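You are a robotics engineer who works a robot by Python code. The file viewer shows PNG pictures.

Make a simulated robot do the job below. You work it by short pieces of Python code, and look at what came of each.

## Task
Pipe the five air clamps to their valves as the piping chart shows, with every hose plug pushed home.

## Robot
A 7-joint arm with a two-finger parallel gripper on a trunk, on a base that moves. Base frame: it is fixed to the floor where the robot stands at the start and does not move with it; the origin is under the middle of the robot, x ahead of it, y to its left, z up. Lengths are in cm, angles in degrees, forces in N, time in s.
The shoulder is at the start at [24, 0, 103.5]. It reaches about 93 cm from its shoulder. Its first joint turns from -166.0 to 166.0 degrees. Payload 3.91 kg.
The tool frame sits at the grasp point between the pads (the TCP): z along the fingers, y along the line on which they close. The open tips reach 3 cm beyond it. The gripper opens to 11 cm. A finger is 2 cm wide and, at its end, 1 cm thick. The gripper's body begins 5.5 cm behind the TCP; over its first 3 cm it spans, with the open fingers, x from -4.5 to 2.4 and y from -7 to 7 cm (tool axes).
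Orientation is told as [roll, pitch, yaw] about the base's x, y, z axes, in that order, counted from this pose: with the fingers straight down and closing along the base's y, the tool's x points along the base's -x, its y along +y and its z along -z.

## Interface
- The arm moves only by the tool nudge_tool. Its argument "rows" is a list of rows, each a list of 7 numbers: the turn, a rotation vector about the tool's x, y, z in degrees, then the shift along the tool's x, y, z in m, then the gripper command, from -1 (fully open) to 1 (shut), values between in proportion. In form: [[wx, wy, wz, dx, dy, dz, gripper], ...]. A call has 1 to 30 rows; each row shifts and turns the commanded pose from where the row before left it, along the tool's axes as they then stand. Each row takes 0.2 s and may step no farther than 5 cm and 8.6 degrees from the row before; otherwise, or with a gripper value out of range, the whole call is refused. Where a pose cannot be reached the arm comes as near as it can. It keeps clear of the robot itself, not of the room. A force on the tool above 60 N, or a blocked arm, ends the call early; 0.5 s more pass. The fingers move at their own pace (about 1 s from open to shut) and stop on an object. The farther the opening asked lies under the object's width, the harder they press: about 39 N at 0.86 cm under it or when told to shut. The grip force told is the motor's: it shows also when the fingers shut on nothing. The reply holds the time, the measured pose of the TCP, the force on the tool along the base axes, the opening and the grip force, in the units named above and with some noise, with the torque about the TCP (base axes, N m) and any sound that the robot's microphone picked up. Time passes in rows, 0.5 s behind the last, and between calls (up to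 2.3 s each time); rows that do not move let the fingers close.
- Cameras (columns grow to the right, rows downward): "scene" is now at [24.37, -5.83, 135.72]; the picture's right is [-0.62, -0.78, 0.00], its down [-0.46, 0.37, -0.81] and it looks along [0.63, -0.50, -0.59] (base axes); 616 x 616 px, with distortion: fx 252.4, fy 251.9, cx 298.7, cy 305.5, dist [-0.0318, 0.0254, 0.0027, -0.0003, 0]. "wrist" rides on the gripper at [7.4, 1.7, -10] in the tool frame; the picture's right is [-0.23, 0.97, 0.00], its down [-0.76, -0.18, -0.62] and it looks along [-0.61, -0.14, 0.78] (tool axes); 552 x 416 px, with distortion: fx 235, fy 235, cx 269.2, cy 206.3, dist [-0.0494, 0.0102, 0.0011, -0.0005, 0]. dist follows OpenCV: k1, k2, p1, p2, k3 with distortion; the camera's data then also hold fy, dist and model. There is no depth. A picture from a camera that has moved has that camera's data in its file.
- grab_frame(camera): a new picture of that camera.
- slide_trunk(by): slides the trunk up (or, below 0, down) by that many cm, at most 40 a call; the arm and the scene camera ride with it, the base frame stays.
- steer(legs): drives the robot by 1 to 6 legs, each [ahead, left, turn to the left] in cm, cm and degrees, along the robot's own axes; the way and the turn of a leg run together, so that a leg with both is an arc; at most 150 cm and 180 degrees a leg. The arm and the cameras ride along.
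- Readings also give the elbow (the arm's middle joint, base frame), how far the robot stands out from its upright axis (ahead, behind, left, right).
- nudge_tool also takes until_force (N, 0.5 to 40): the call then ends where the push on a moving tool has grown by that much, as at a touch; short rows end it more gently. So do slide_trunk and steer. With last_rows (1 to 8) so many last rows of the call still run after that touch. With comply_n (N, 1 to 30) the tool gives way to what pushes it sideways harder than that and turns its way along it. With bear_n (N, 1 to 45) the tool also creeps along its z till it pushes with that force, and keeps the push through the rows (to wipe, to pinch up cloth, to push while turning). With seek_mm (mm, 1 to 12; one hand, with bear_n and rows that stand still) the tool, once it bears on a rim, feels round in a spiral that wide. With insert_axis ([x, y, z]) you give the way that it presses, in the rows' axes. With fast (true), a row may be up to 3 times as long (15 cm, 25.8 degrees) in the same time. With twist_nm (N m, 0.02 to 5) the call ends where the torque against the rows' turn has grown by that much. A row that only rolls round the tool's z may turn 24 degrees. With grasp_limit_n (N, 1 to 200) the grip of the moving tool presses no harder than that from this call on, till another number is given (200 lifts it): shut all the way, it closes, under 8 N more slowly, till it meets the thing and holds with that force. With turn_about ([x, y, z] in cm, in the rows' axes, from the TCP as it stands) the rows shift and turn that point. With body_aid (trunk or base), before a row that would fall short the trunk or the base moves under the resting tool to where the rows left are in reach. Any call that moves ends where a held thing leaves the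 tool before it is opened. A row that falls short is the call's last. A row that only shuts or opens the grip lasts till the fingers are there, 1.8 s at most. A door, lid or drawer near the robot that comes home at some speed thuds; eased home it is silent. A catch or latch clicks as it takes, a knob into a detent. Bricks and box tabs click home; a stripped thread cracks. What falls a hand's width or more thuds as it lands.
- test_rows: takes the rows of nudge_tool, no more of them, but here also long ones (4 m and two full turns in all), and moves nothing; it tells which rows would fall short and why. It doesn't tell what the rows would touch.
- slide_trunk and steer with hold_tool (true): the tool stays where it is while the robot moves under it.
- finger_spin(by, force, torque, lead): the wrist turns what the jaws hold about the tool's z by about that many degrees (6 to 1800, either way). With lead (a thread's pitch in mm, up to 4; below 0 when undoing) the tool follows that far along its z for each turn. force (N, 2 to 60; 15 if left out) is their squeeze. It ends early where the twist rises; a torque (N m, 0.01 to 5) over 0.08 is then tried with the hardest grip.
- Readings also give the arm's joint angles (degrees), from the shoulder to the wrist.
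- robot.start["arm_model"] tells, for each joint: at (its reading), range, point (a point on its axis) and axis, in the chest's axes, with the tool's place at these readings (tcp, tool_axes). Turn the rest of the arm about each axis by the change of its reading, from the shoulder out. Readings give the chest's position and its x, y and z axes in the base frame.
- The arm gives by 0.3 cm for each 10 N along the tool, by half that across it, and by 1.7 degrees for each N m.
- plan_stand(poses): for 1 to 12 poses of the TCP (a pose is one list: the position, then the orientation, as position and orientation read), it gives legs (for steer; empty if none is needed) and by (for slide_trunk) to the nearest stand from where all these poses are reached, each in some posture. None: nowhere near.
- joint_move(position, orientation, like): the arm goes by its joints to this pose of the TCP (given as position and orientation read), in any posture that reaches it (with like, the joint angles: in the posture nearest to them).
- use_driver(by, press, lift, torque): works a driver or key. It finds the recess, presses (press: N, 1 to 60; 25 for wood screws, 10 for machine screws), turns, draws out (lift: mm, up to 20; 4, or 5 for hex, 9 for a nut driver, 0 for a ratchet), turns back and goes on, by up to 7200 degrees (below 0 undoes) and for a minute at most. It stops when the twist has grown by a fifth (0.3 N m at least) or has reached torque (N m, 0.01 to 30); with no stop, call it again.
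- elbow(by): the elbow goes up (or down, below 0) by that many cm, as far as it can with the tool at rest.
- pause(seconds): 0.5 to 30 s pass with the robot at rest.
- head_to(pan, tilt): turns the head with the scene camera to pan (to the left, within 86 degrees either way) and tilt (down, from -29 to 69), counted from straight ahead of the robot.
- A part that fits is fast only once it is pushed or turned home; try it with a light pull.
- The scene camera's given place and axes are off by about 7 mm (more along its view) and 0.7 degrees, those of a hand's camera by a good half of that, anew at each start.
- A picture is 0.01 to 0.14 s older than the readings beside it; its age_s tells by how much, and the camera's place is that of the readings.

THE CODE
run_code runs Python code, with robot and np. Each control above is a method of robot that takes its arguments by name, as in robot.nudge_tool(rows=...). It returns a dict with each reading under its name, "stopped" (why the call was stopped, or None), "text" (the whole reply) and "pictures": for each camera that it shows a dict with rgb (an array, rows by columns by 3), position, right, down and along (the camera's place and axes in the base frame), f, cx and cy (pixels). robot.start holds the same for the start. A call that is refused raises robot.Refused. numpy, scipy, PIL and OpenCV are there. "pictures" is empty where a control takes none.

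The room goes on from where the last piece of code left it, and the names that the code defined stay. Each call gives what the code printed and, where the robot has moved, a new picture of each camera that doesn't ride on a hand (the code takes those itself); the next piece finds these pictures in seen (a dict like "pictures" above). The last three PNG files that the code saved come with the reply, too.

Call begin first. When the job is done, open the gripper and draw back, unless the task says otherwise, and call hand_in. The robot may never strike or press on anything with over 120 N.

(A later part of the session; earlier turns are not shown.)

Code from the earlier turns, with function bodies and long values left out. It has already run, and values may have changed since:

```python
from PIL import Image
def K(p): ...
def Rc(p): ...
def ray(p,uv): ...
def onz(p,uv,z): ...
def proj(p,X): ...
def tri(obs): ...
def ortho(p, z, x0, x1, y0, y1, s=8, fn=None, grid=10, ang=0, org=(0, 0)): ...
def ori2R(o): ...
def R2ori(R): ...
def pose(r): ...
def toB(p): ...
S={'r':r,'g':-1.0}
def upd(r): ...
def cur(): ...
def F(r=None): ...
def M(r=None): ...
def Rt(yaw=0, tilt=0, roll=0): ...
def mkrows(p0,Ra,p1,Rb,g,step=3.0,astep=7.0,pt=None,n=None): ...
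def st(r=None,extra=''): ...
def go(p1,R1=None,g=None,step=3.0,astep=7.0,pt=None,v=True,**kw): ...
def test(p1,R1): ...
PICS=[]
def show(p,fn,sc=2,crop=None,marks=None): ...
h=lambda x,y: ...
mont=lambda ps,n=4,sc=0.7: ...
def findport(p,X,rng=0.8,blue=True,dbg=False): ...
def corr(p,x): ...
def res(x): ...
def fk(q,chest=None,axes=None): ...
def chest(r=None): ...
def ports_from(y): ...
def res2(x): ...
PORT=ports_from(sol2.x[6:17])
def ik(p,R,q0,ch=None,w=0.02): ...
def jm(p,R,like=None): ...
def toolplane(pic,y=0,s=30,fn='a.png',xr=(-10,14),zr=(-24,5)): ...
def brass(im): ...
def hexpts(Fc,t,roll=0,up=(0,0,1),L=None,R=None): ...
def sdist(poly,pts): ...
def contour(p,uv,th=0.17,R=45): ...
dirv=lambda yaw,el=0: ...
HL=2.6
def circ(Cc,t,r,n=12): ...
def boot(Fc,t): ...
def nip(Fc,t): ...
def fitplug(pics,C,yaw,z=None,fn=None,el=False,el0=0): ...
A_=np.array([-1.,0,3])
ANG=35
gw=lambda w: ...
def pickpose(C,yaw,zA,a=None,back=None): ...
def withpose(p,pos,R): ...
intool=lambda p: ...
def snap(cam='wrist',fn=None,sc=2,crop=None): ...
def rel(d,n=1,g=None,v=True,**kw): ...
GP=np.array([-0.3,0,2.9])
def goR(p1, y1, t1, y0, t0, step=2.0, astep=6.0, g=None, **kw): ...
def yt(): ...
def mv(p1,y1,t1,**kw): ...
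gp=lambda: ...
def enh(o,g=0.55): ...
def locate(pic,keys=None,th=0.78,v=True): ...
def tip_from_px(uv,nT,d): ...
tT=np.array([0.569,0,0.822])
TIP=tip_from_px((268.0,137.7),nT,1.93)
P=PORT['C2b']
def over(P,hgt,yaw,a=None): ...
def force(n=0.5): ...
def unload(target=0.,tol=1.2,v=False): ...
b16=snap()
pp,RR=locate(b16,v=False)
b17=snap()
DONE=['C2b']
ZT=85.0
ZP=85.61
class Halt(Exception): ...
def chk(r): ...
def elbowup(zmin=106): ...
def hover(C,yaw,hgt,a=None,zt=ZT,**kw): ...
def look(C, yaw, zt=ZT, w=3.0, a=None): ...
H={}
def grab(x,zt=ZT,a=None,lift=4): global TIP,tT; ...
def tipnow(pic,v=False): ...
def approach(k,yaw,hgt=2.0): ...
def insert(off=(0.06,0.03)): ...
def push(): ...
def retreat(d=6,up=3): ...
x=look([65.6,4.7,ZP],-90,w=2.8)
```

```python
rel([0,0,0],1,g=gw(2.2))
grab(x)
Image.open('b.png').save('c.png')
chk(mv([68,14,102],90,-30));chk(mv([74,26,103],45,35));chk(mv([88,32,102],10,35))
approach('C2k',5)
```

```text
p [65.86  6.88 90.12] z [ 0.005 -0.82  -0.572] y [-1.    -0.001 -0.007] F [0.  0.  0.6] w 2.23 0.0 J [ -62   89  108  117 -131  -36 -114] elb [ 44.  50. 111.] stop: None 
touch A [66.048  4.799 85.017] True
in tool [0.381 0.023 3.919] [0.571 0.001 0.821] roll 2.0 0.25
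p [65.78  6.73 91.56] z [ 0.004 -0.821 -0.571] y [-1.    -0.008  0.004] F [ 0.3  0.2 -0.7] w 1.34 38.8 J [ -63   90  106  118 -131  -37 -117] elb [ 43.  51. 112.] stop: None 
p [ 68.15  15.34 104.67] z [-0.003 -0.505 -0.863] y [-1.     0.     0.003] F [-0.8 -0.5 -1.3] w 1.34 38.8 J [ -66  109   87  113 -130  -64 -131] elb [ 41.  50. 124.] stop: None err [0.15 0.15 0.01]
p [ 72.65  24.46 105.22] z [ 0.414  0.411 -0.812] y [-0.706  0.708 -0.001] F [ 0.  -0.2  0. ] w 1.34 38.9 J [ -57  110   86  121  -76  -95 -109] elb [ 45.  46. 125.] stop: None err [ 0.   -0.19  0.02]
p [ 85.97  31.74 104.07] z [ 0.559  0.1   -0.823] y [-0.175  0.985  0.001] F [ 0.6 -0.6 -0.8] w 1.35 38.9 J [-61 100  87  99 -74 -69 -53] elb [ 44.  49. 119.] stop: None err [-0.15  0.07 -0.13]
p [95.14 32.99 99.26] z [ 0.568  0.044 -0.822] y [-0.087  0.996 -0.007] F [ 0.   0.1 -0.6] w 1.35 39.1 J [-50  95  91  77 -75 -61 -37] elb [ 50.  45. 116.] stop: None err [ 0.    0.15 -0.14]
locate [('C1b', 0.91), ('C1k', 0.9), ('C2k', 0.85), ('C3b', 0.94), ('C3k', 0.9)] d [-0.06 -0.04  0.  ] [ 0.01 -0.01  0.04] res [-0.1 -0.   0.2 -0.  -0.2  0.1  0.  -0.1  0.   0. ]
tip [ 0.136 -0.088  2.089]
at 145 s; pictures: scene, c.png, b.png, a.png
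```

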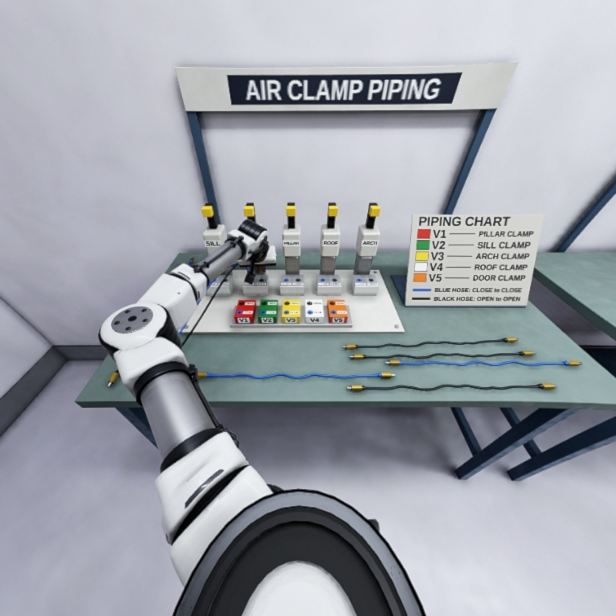

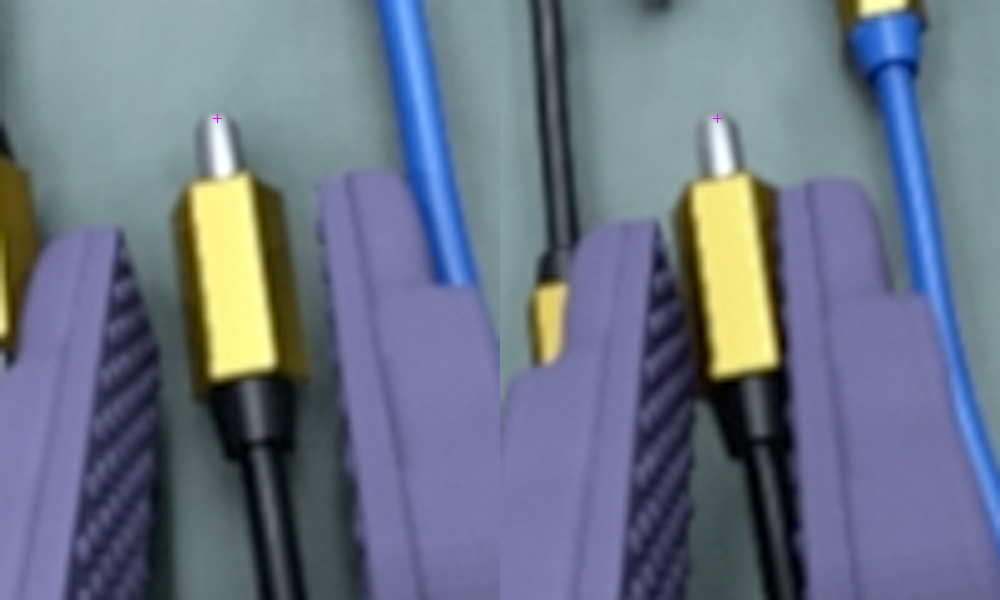

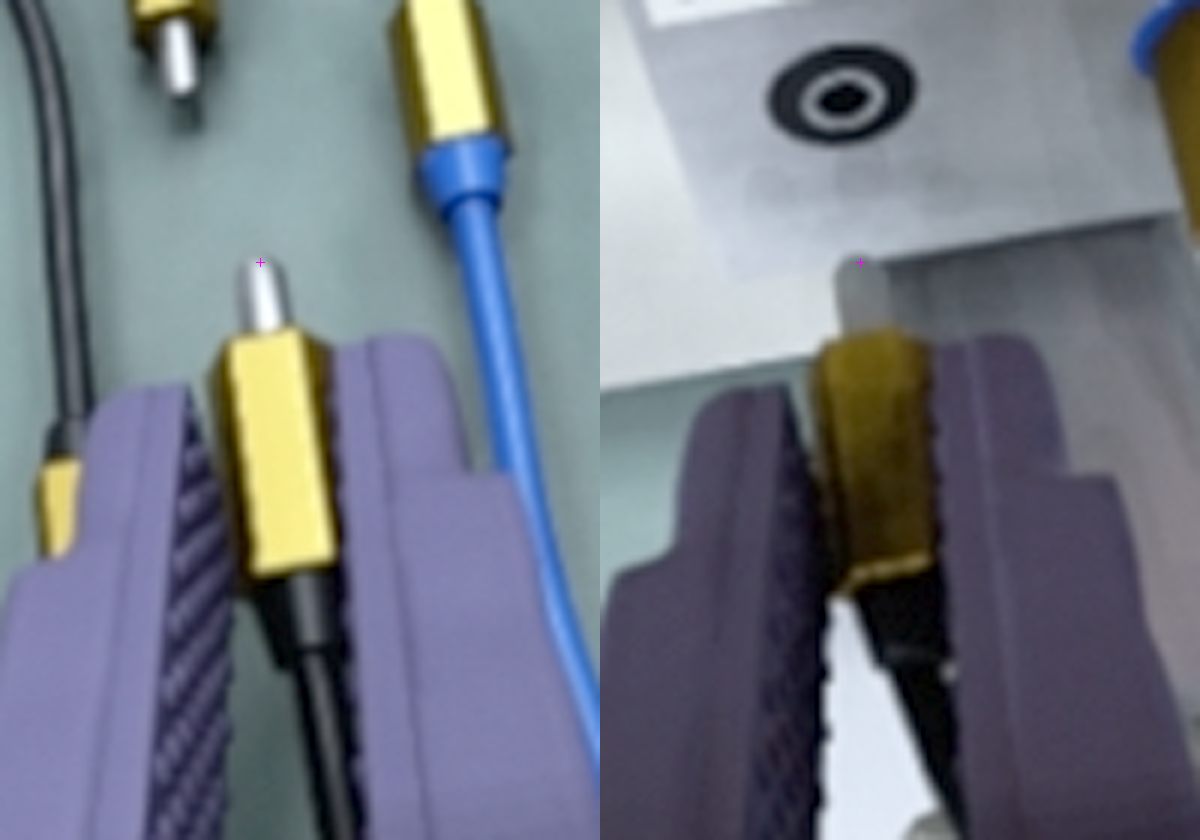

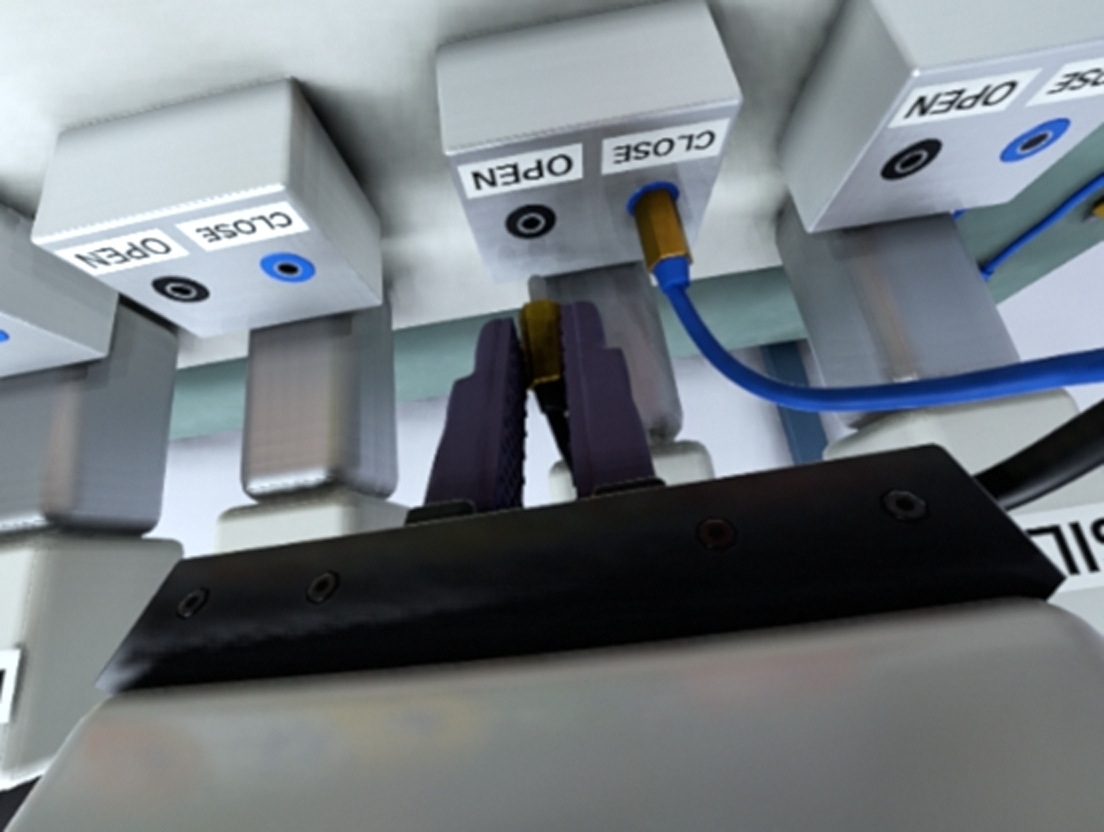

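```python
insert();retreat();
```

```text
at mouth [ 0.01  -0.049  0.477]
at mouth [ 0.013 -0.051  0.467]
first touch [ 0.071  0.026 -0.647] [-0.495 -0.903 -2.4  ]
  push [1.  0.4 5.5] -0.67
  push [ 1.5  0.7 12.4] -0.89
HEARD snap
  push [ 2.3  0.7 10.2] -1.41
  push [-1.2  1.5 15.1] -1.41
pushed [ 0.077  0.051 -1.298]
pull [ 1.633 -0.153 -5.1  ] [ 0.065  0.051 -1.299]
p [88.48 32.33 97.82] z [ 0.568  0.052 -0.821] y [-0.09   0.996  0.001] F [0.1 0.1 0.1] w 2.86 0.1 J [-59  91  91  94 -66 -63 -46] elb [ 45.  49. 115.] stop: None
at 169 s; pictures: scene, b.png, a.png
```

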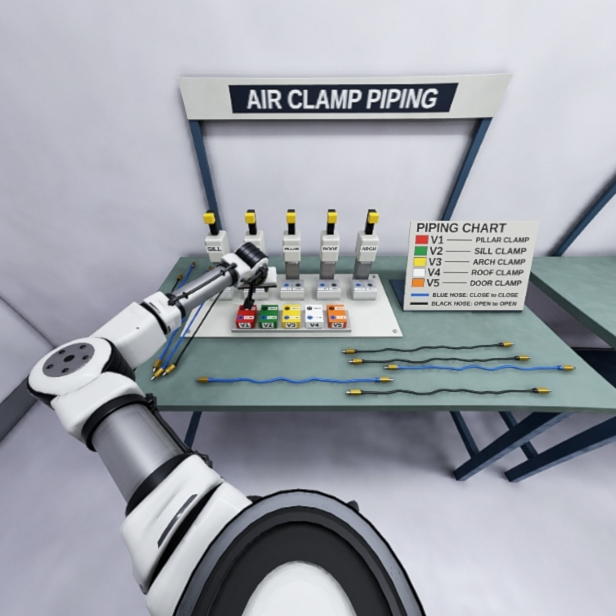

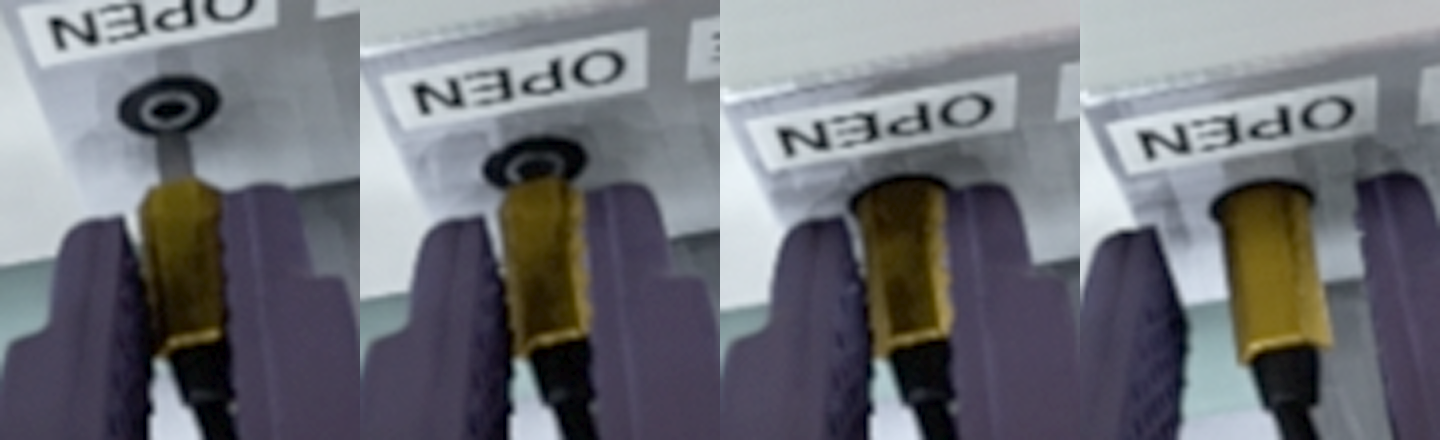

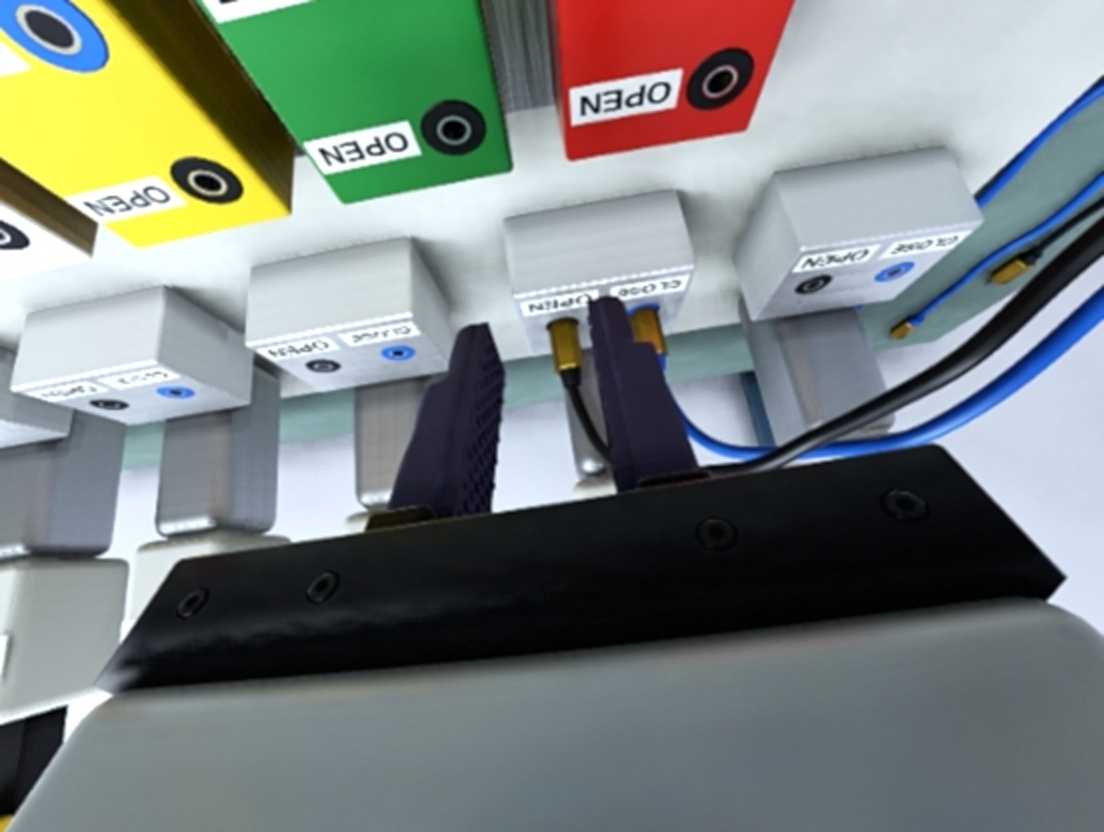

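```python
chk(mv([78,26,106],0,10))
chk(mv([72,8,104],-90,-30))
x=look([72.7,5.1,ZP],90,w=2.3)
snap(fn='a.png');
```

```text
p [ 77.26  25.96 108.75] z [ 0.177  0.004 -0.984] y [0.004 1.    0.005] F [ 0.2  0.7 -0.5] w 2.86 0.0 J [-57 103  79  99 -98 -91 -43] elb [ 46.  48. 123.] stop: None err [ 0.06 -0.04 -0.05]
p [ 72.14   6.86 106.9 ] z [-0.004  0.502 -0.865] y [ 1.     0.003 -0.003] F [-0.4 -0.3  0.1] w 2.86 0.0 J [ -21  112   94   93 -101 -113   22] elb [ 56.  29. 126.] stop: None err [0.14 0.05 0.24]
p [72.47  2.96 94.41] z [ 0.     0.813 -0.582] y [ 1. -0.  0.] F [ 0.3 -0.3  0.1] w 2.35 0.0 J [   2  108  123   80  -99 -115   19] elb [ 59.  16. 122.] stop: None err [-0.23 -0.   -0.13]
fit1 [ 72.642   4.982  85.61   89.86  -24.16   -0.169   0.   ] 0.29
p [73.02  2.79 89.96] z [ 0.003  0.82  -0.572] y [ 1.    -0.004 -0.001] F [-0.1  0.9 -0.7] w 2.35 0.0 J [   4  104  126   78  -97 -112   18] elb [ 59.  15. 119.] stop: None err [ 0.38 -0.06 -0.08]
fit2 [72.965  4.816 85.61  92.608  1.46   0.418 -0.   ] 0.3
at 178 s; pictures: scene, a.png
```

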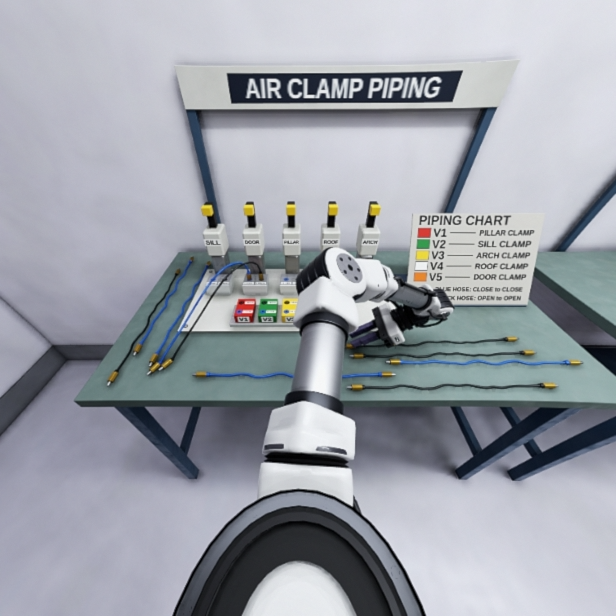

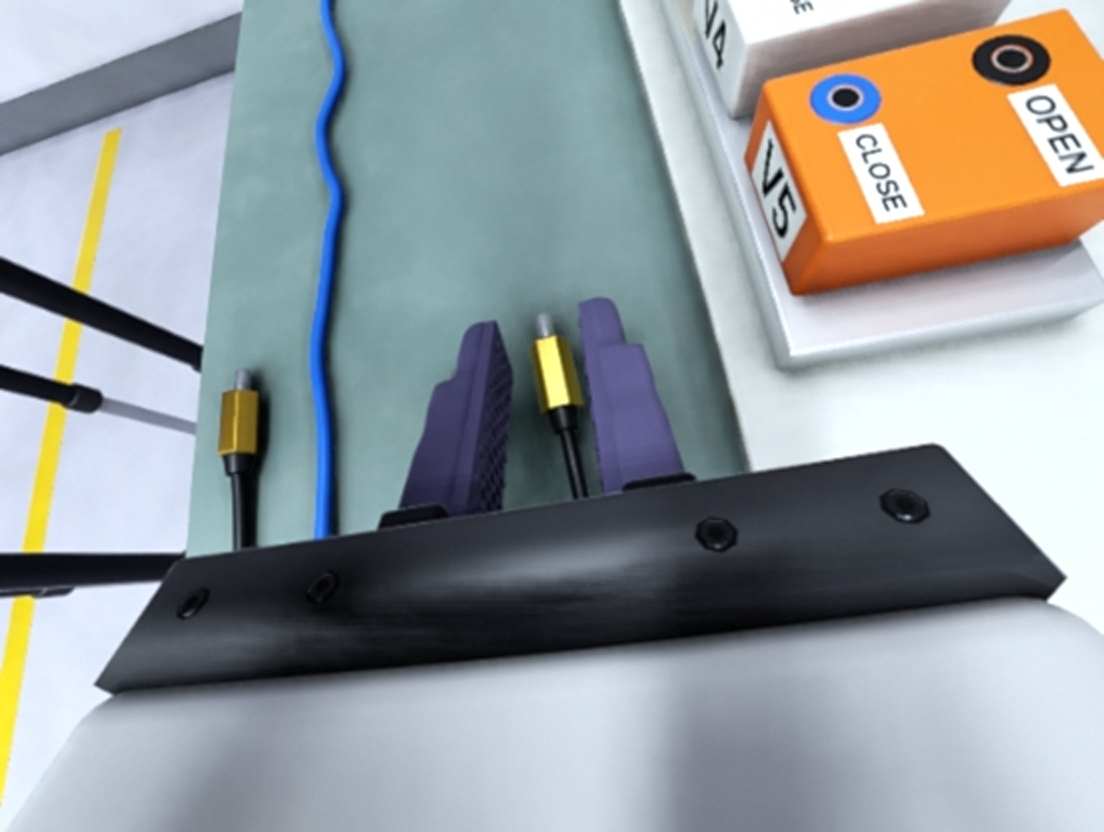

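```python
upd(robot.pause(seconds=1));st()
p2=snap();x,rms=fitplug([p2],x[:3],90,z=ZP,fn='a.png');print(x,rms,p2['raw'][0]-p2['tool'][0]);print(S['r']['text'])
```

```text
p [72.74  2.83 90.1 ] z [ 0.004  0.82  -0.572] y [ 1.    -0.005  0.   ] F [-0.2  0.9 -0.4] w 2.35 0.0 J [   4  104  126   78  -97 -112   18] elb [ 59.  15. 119.] stop: None 
[72.715  4.905 85.61  92.634  1.255  0.483 -0.   ] 0.28 [ 0.123  0.015 -0.087]
time_s: 179.2
position: [63.06, -36.37, 90.1]
orientation: [0.0, 55.1, -122.5]
wrist_force: [0.3, 0.9, -0.4]
mean force: [-0.19, 0.12, -0.06]
moment: [0.0, -0.01, -0.02]
width: 2.35
finger_force: 0.0
joint angles: [3.9, 103.6, 125.7, 77.8, -96.6, -112.1, 18.3]
elbow: [58.08, -18.99, 118.62]
trunk travel left (down, up): [-63.9, 4.4]
robot x, y, heading: [10.6, 17.12, -31.9]
stands out: [78.4, 34.0, 34.0, 39.8]
chest position: [22.54, 9.54, 112.19]
chest axes: [[0.8474, -0.531, 0.0], [0.531, 0.8474, 0.0], [0.0, 0.0, 1.0]]
head pan, tilt: [0.0, 42.1]
at 179 s; pictures: scene, a.png
```

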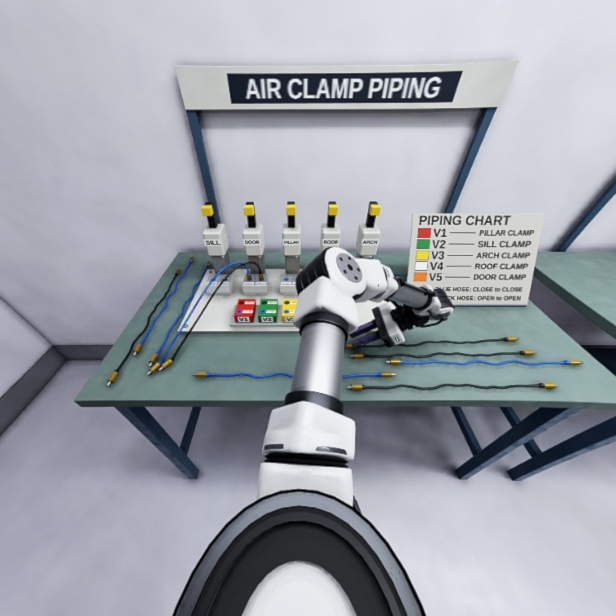

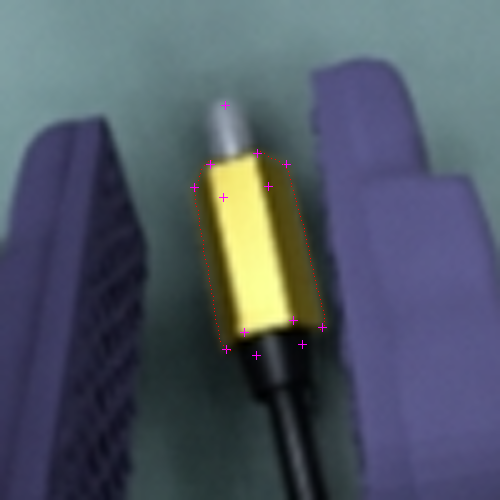

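```python
grab(x)
chk(mv([70,12,100],-90,-30));chk(mv([68,26,102],-60,0));chk(mv([76,20,103],-30,35));chk(mv([88,10,102],-10,35))
sc=snap('scene','c.png',3,(200,190,600,420))
approach('C4k',0)
```

```text
touch A [72.76   4.584 84.877] True
in tool [0.364 0.094 3.908] [ 0.566 -0.01   0.824] roll 2.0 0.37
p [72.9   2.69 91.42] z [-0.041  0.821 -0.569] y [0.999 0.051 0.001] F [ 0.6 -0.1 -1.7] w 1.32 39.4 J [   3  103  124   76  -97 -115   17] elb [ 59.  15. 119.] stop: None 
p [ 69.88  10.77 102.69] z [ 0.002  0.497 -0.868] y [ 1.    -0.006 -0.002] F [ 0.8  0.8 -0.7] w 1.28 39.5 J [ -28  117  100  103 -104 -103   22] elb [ 54.  32. 128.] stop: None err [-0.12 -0.04  0.03]
p [ 67.9   26.41 105.07] z [ 0.003  0.006 -1.   ] y [0.863 0.505 0.005] F [-1.   0.2 -0.3] w 1.28 39.5 J [ -67  108   82  112 -109  -91   13] elb [ 41.  50. 124.] stop: None err [0.05 0.15 0.17]
p [ 74.3   20.93 105.26] z [ 0.494 -0.297 -0.817] y [ 0.503  0.864 -0.01 ] F [ 1.2  0.2 -0.8] w 1.33 38.5 J [-71 100  80 120 -90 -60 -24] elb [ 39.  52. 119.] stop: None err [-0.04 -0.02  0.06]
p [ 86.09  10.4  103.95] z [ 0.566 -0.095 -0.819] y [0.172 0.985 0.004] F [ 0.3 -0.1 -0.5] w 1.33 38.5 J [-42 105  90  99 -77 -65 -54] elb [ 52.  41. 121.] stop: None err [-0.03  0.07 -0.25]
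p [95.    7.19 99.44] z [ 0.566  0.007 -0.824] y [0.001 1.    0.009] F [ 0.5 -0.5 -0.4] w 1.33 38.6 J [-26 100  97  76 -73 -65 -57] elb [ 58.  32. 118.] stop: None err [ 0.02 -0.03  0.05]
locate [('C3k', 0.91), ('C4b', 0.95), ('C4k', 0.91), ('C5b', 0.94), ('C5k', 0.93)] d [ 0.02 -0.04  0.09] [-0.03 -0.    0.02] res [-0.  -0.   0.  -0.1 -0.1  0.2  0.  -0.1 -0.   0.1]
tip [ 0.019 -0.095  2.032]
at 200 s; pictures: scene, c.png, b.png, a.png
```

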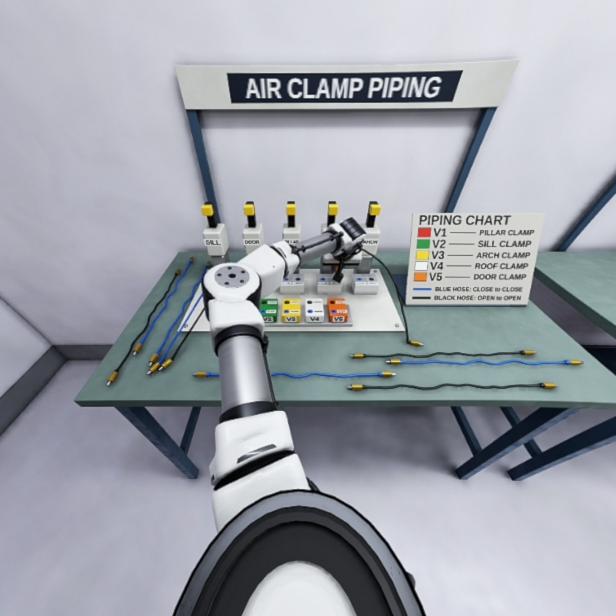

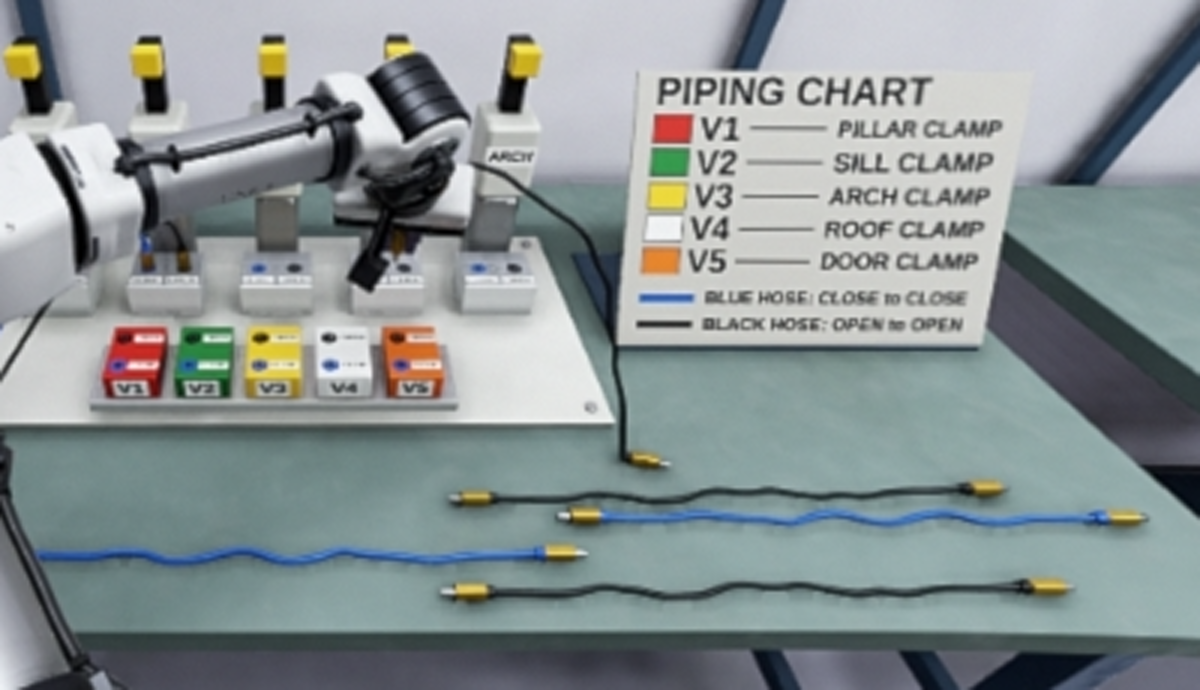

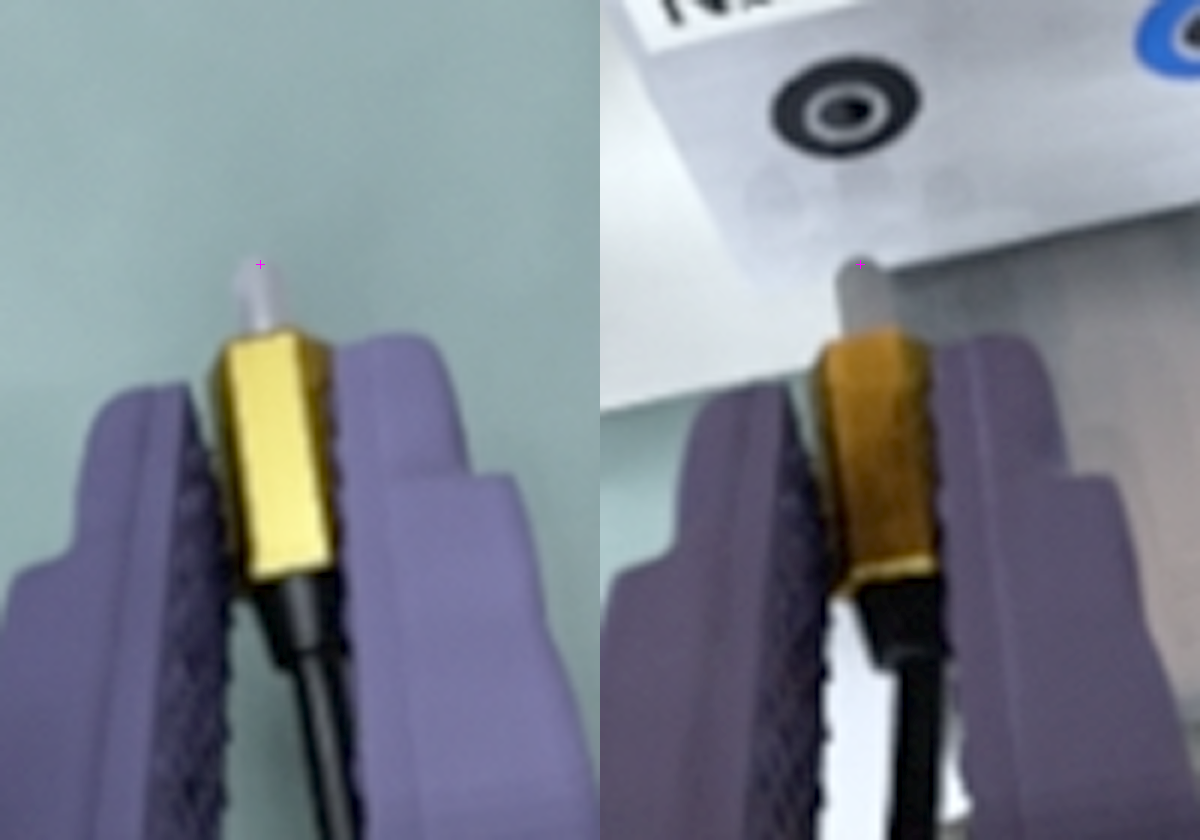

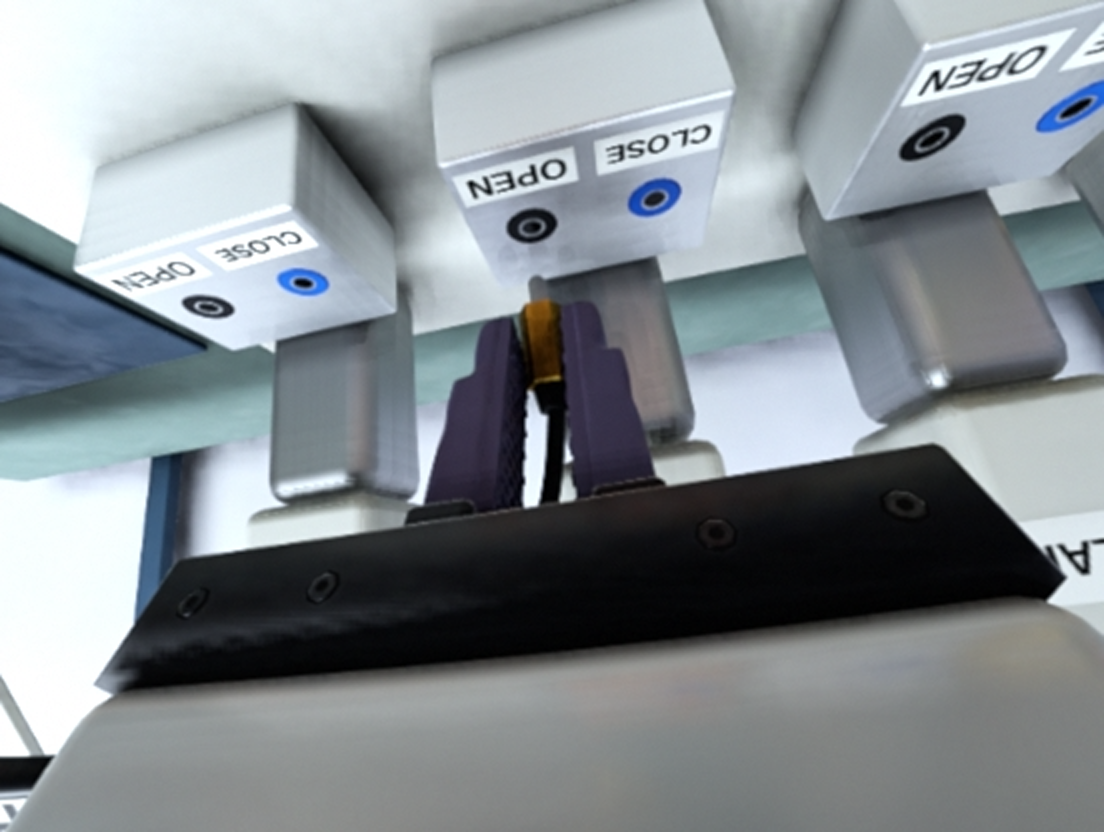

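```python
insert();retreat();
chk(mv([76,14,108],0,10))
sc=snap('scene','c.png',3,(200,190,600,420))
```

```text
at mouth [-0.007 -0.01   0.393]
first touch [ 0.103  0.008 -0.607] [ 0.232  0.382 -1.3  ]
  push [ 2.4 -0.3  6.1] -0.67
  push [ 2.6  1.3 12.1] -0.91
HEARD snap
  push [ 0.8  1.3 11. ] -1.35
  push [ 0.8 -0.3 15. ] -1.39
pushed [ 0.116  0.006 -1.3  ]
pull [-1.504 -0.238 -4.4  ] [ 0.104  0.016 -1.301]
p [88.39  7.37 97.69] z [ 0.568 -0.002 -0.823] y [ 0.     1.    -0.003] F [ 0.3  0.3 -0.5] w 2.84 0.0 J [-33 102  97  94 -69 -67 -68] elb [ 56.  36. 119.] stop: None 
p [ 75.27  13.87 110.91] z [ 0.172 -0.007 -0.985] y [ 0.003  1.    -0.007] F [0.4 0.4 0.6] w 2.84 0.0 J [ -46  109   76   99 -103  -94  -56] elb [ 50.  42. 124.] stop: None err [ 0.06 -0.13  0.11]
at 224 s; pictures: scene, b.png, a.png, c.png
```

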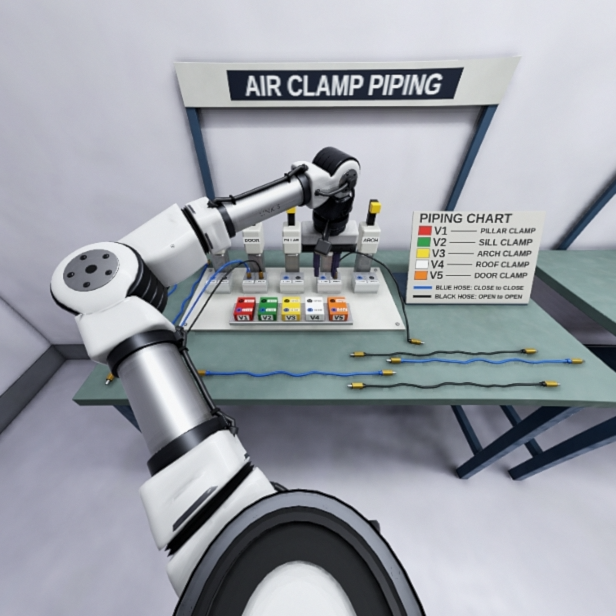

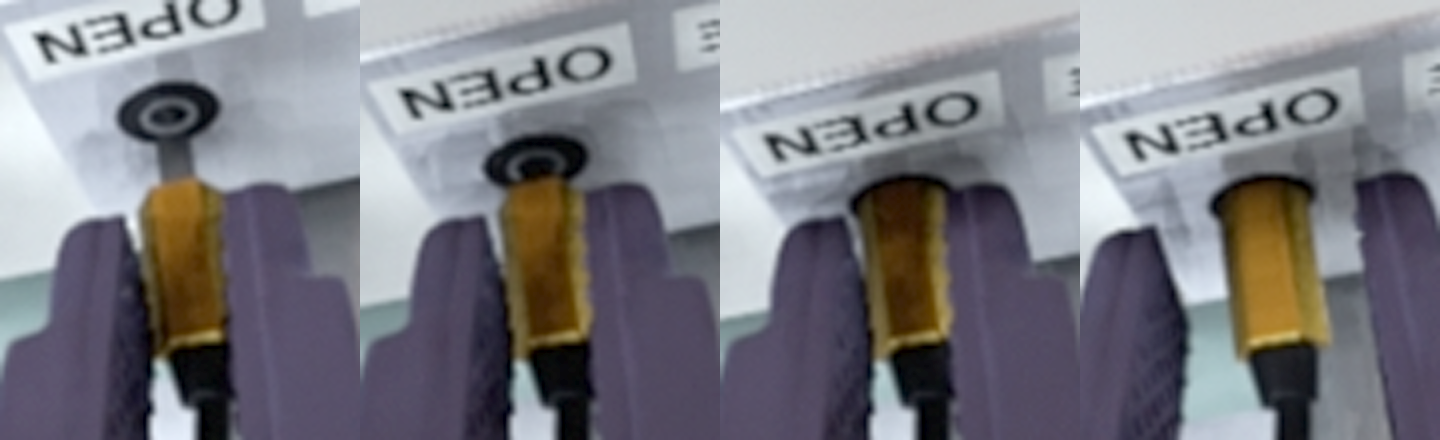

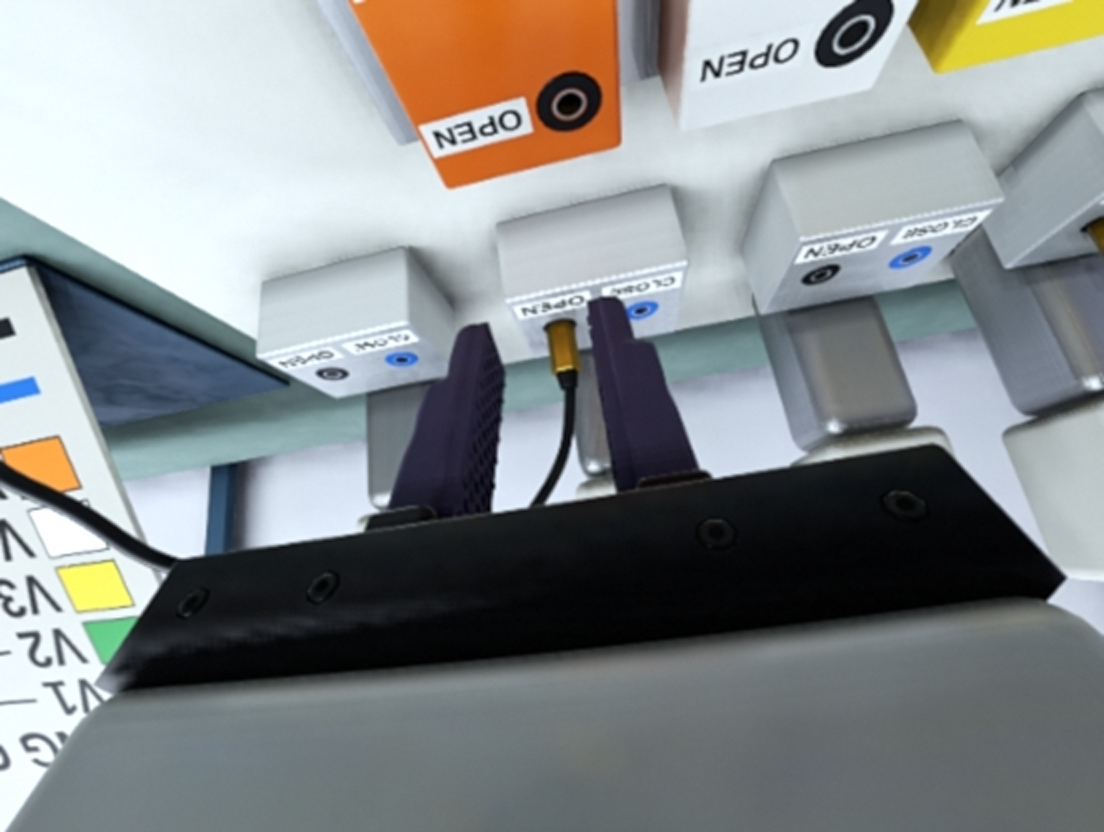

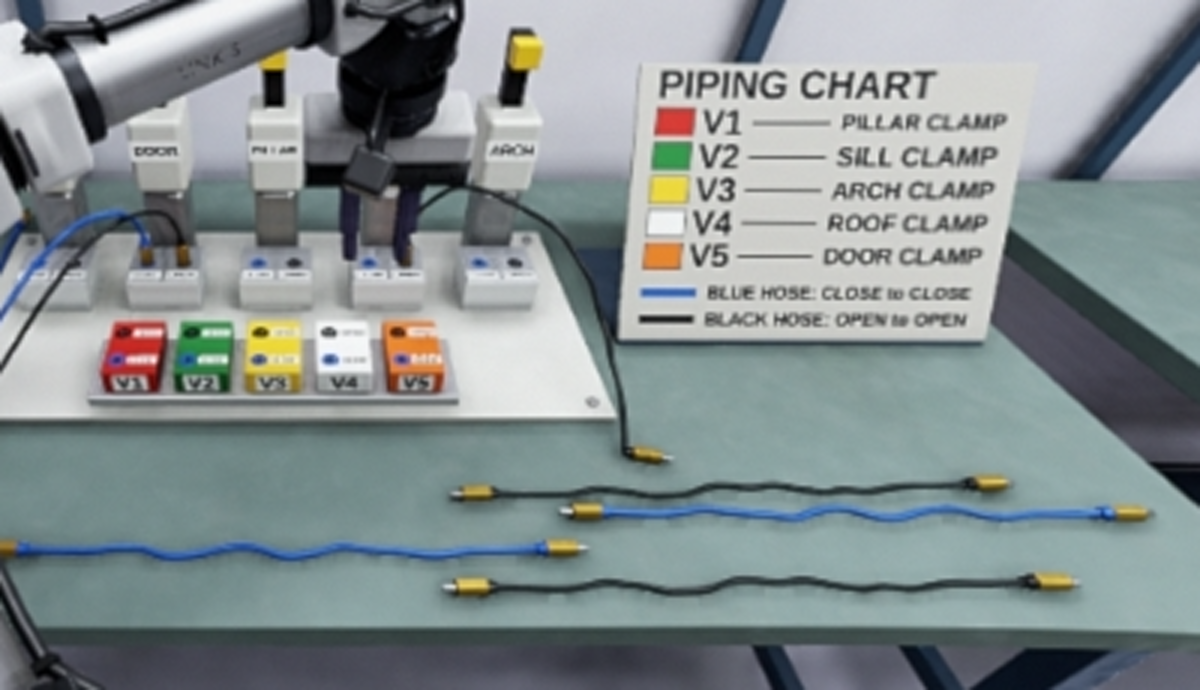

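```python
chk(mv([66,0,106],-90,-25))
x=look([67.1,-5.9,ZP],90,w=2.3)
snap(fn='a.png');
```

```text
p [ 66.18  -0.89 108.76] z [-0.005  0.424 -0.906] y [ 1.     0.005 -0.003] F [ 0.6  0.  -0.1] w 2.84 0.0 J [ -15  114   89   95 -109 -114   11] elb [ 56.  25. 127.] stop: None err [0.18 0.06 0.  ]
p [67.04 -8.02 94.53] z [ 0.005  0.825 -0.565] y [ 1.    -0.001  0.008] F [ 0.2 -0.3 -0.8] w 2.32 0.2 J [  20  109  130   71 -111 -116   14] elb [ 56.   6. 122.] stop: None err [-0.06  0.01 -0.01]
fit1 [67.15  -6.152 85.61  89.46  -1.076 -0.283 -0.   ] 0.22
p [67.03 -8.31 90.07] z [ 0.005  0.815 -0.579] y [ 1.    -0.008 -0.002] F [0.5 0.2 0.8] w 2.32 0.1 J [  21  104  131   69 -109 -112   14] elb [ 56.   5. 119.] stop: None err [-0.1  -0.02  0.03]
fit2 [67.1   -6.222 85.61  90.01   1.864  0.326 -0.   ] 0.23
at 231 s; pictures: scene, a.png
```

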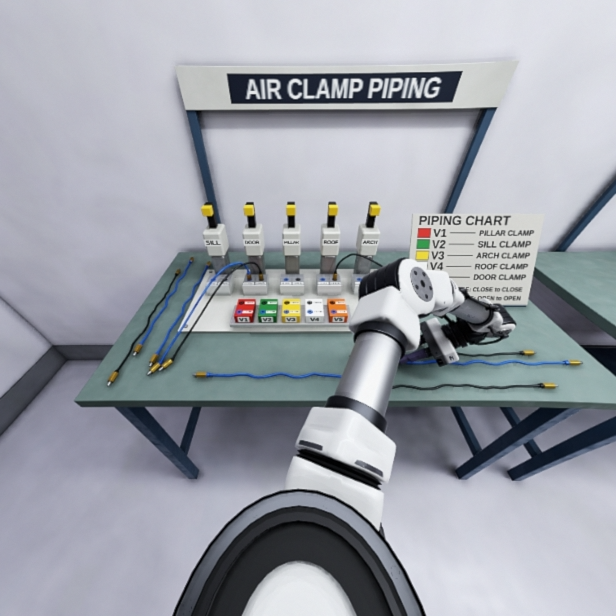

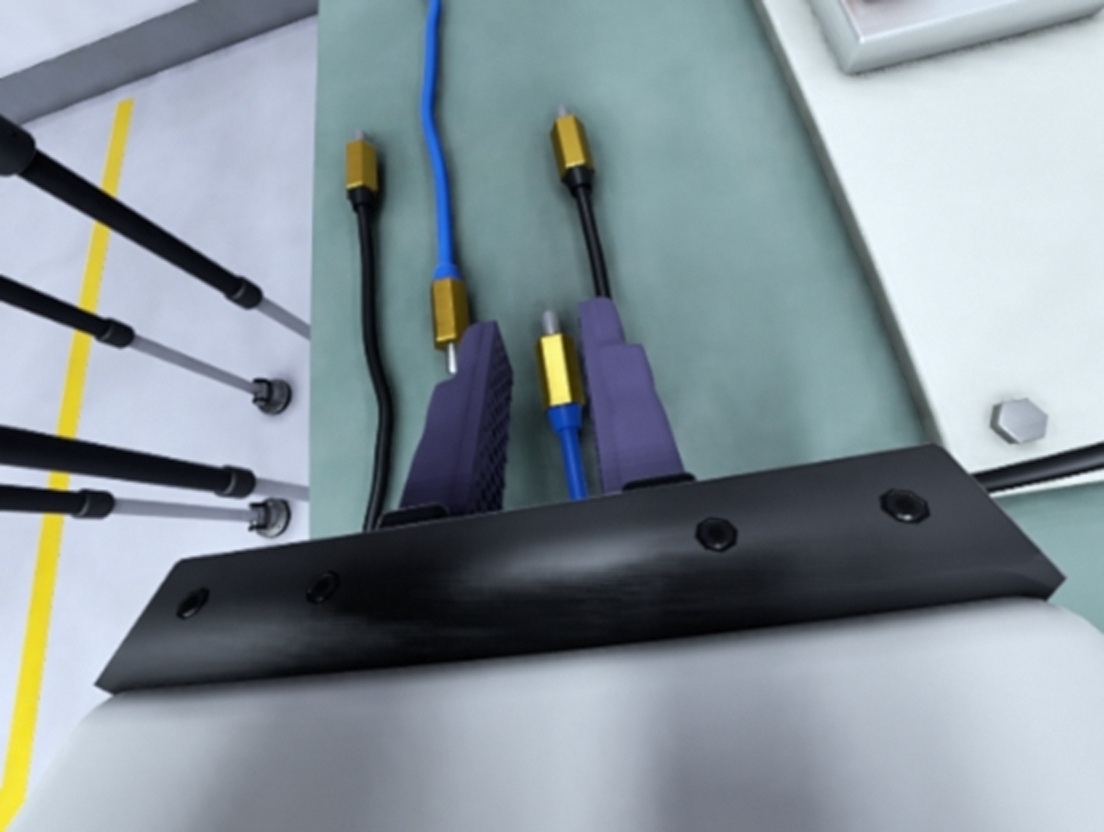

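```python
ortho(PICS[-3],85.3,62,73,-12,2,50,'a.png',grid=1);
```

```text
at 231 s; pictures: a.png
```

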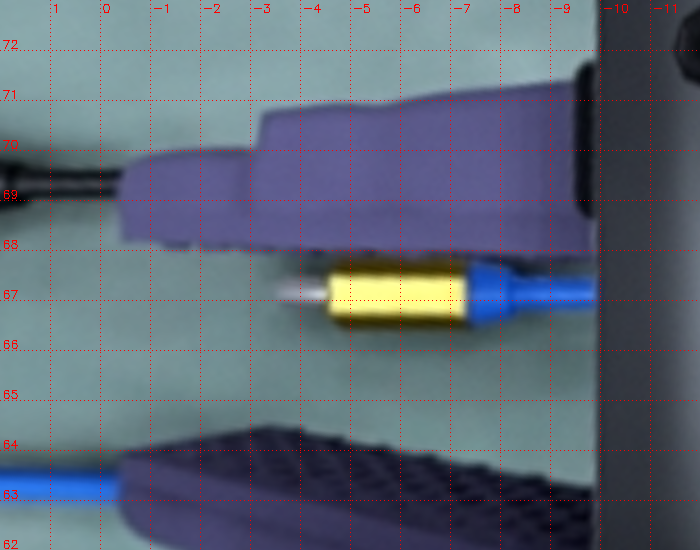

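```python
rel([0,0,0],1,g=gw(1.9))
p2=snap();x,rms=fitplug([p2],x[:3],90,z=ZP);print(x,rms);x[0]-=0.05
grab(x)
chk(mv([65,6,99],-90,-30));chk(mv([64,28,101],-60,0));chk(mv([76,22,103],-30,35));chk(mv([88,14,102],-10,35))
sc=snap('scene','c.png',3,(200,190,600,420))
approach('C4b',-5)
```

```text
p [67.01 -8.31 90.12] z [ 0.005  0.814 -0.581] y [ 1.    -0.008 -0.002] F [ 0.3  0.7 -0.1] w 1.92 0.1 J [  21  104  131   69 -109 -112   14] elb [ 56.   5. 119.] stop: None 
[67.022 -6.149 85.61  87.687 -1.897 -0.457  0.   ] 0.34
touch A [66.995 -6.498 84.96 ] True
in tool [0.348 0.087 3.861] [0.574 0.004 0.819] roll 3.0 0.51
p [67.07 -8.4  91.66] z [ 0.032  0.819 -0.574] y [ 0.999 -0.041 -0.002] F [ 0.1 -0.1 -0.3] w 1.35 39.1 J [  20  105  129   72 -107 -114   14] elb [ 56.   6. 119.] stop: None 
p [ 64.95   4.86 101.6 ] z [ 0.004  0.5   -0.866] y [ 1.    -0.006  0.002] F [-0.1 -0.4  0.1] w 1.35 39.3 J [ -21  117  101  107 -109 -103   10] elb [ 55.  28. 128.] stop: None err [-0.05  0.05 -0.06]
p [ 63.73  28.43 103.89] z [-0.001 -0.002 -1.   ] y [ 0.865  0.502 -0.002] F [-0.4  0.3 -0.1] w 1.35 38.9 J [ -74  106   80  120 -109  -90   13] elb [ 36.  52. 123.] stop: None err [-0.12  0.17 -0.01]
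p [ 74.36  23.02 105.29] z [ 0.499 -0.283 -0.819] y [0.495 0.869 0.001] F [ 0.1 -0.4 -0.6] w 1.35 38.8 J [-73  99  79 120 -91 -62 -21] elb [ 38.  53. 119.] stop: None err [0.01 0.07 0.09]
p [ 86.28  14.21 104.07] z [ 0.558 -0.098 -0.824] y [0.177 0.984 0.003] F [ 1.3 -0.1 -0.7] w 1.35 39.2 J [-46 104  88 100 -78 -65 -49] elb [ 51.  43. 121.] stop: None err [ 0.16 -0.12 -0.13]
p [94.92 11.75 99.36] z [ 0.576 -0.052 -0.816] y [ 0.088  0.996 -0.001] F [ 0.1 -0.3 -0.7] w 1.35 38.7 J [-33  99  94  80 -74 -62 -48] elb [ 56.  36. 117.] stop: None err [-0.08 -0.    0.03]
locate [('C3b', 0.93), ('C3k', 0.9), ('C4b', 0.95), ('C5b', 0.9), ('C5k', 0.92)] d [-0.01 -0.1   0.05] [-0.06  0.01 -0.15] res [-0.1 -0.1  0.   0.1  0.1 -0.1 -0.  -0.1 -0.1  0.1]
tip [-0.097 -0.027  1.996]
at 253 s; pictures: scene, c.png, b.png, a.png
```

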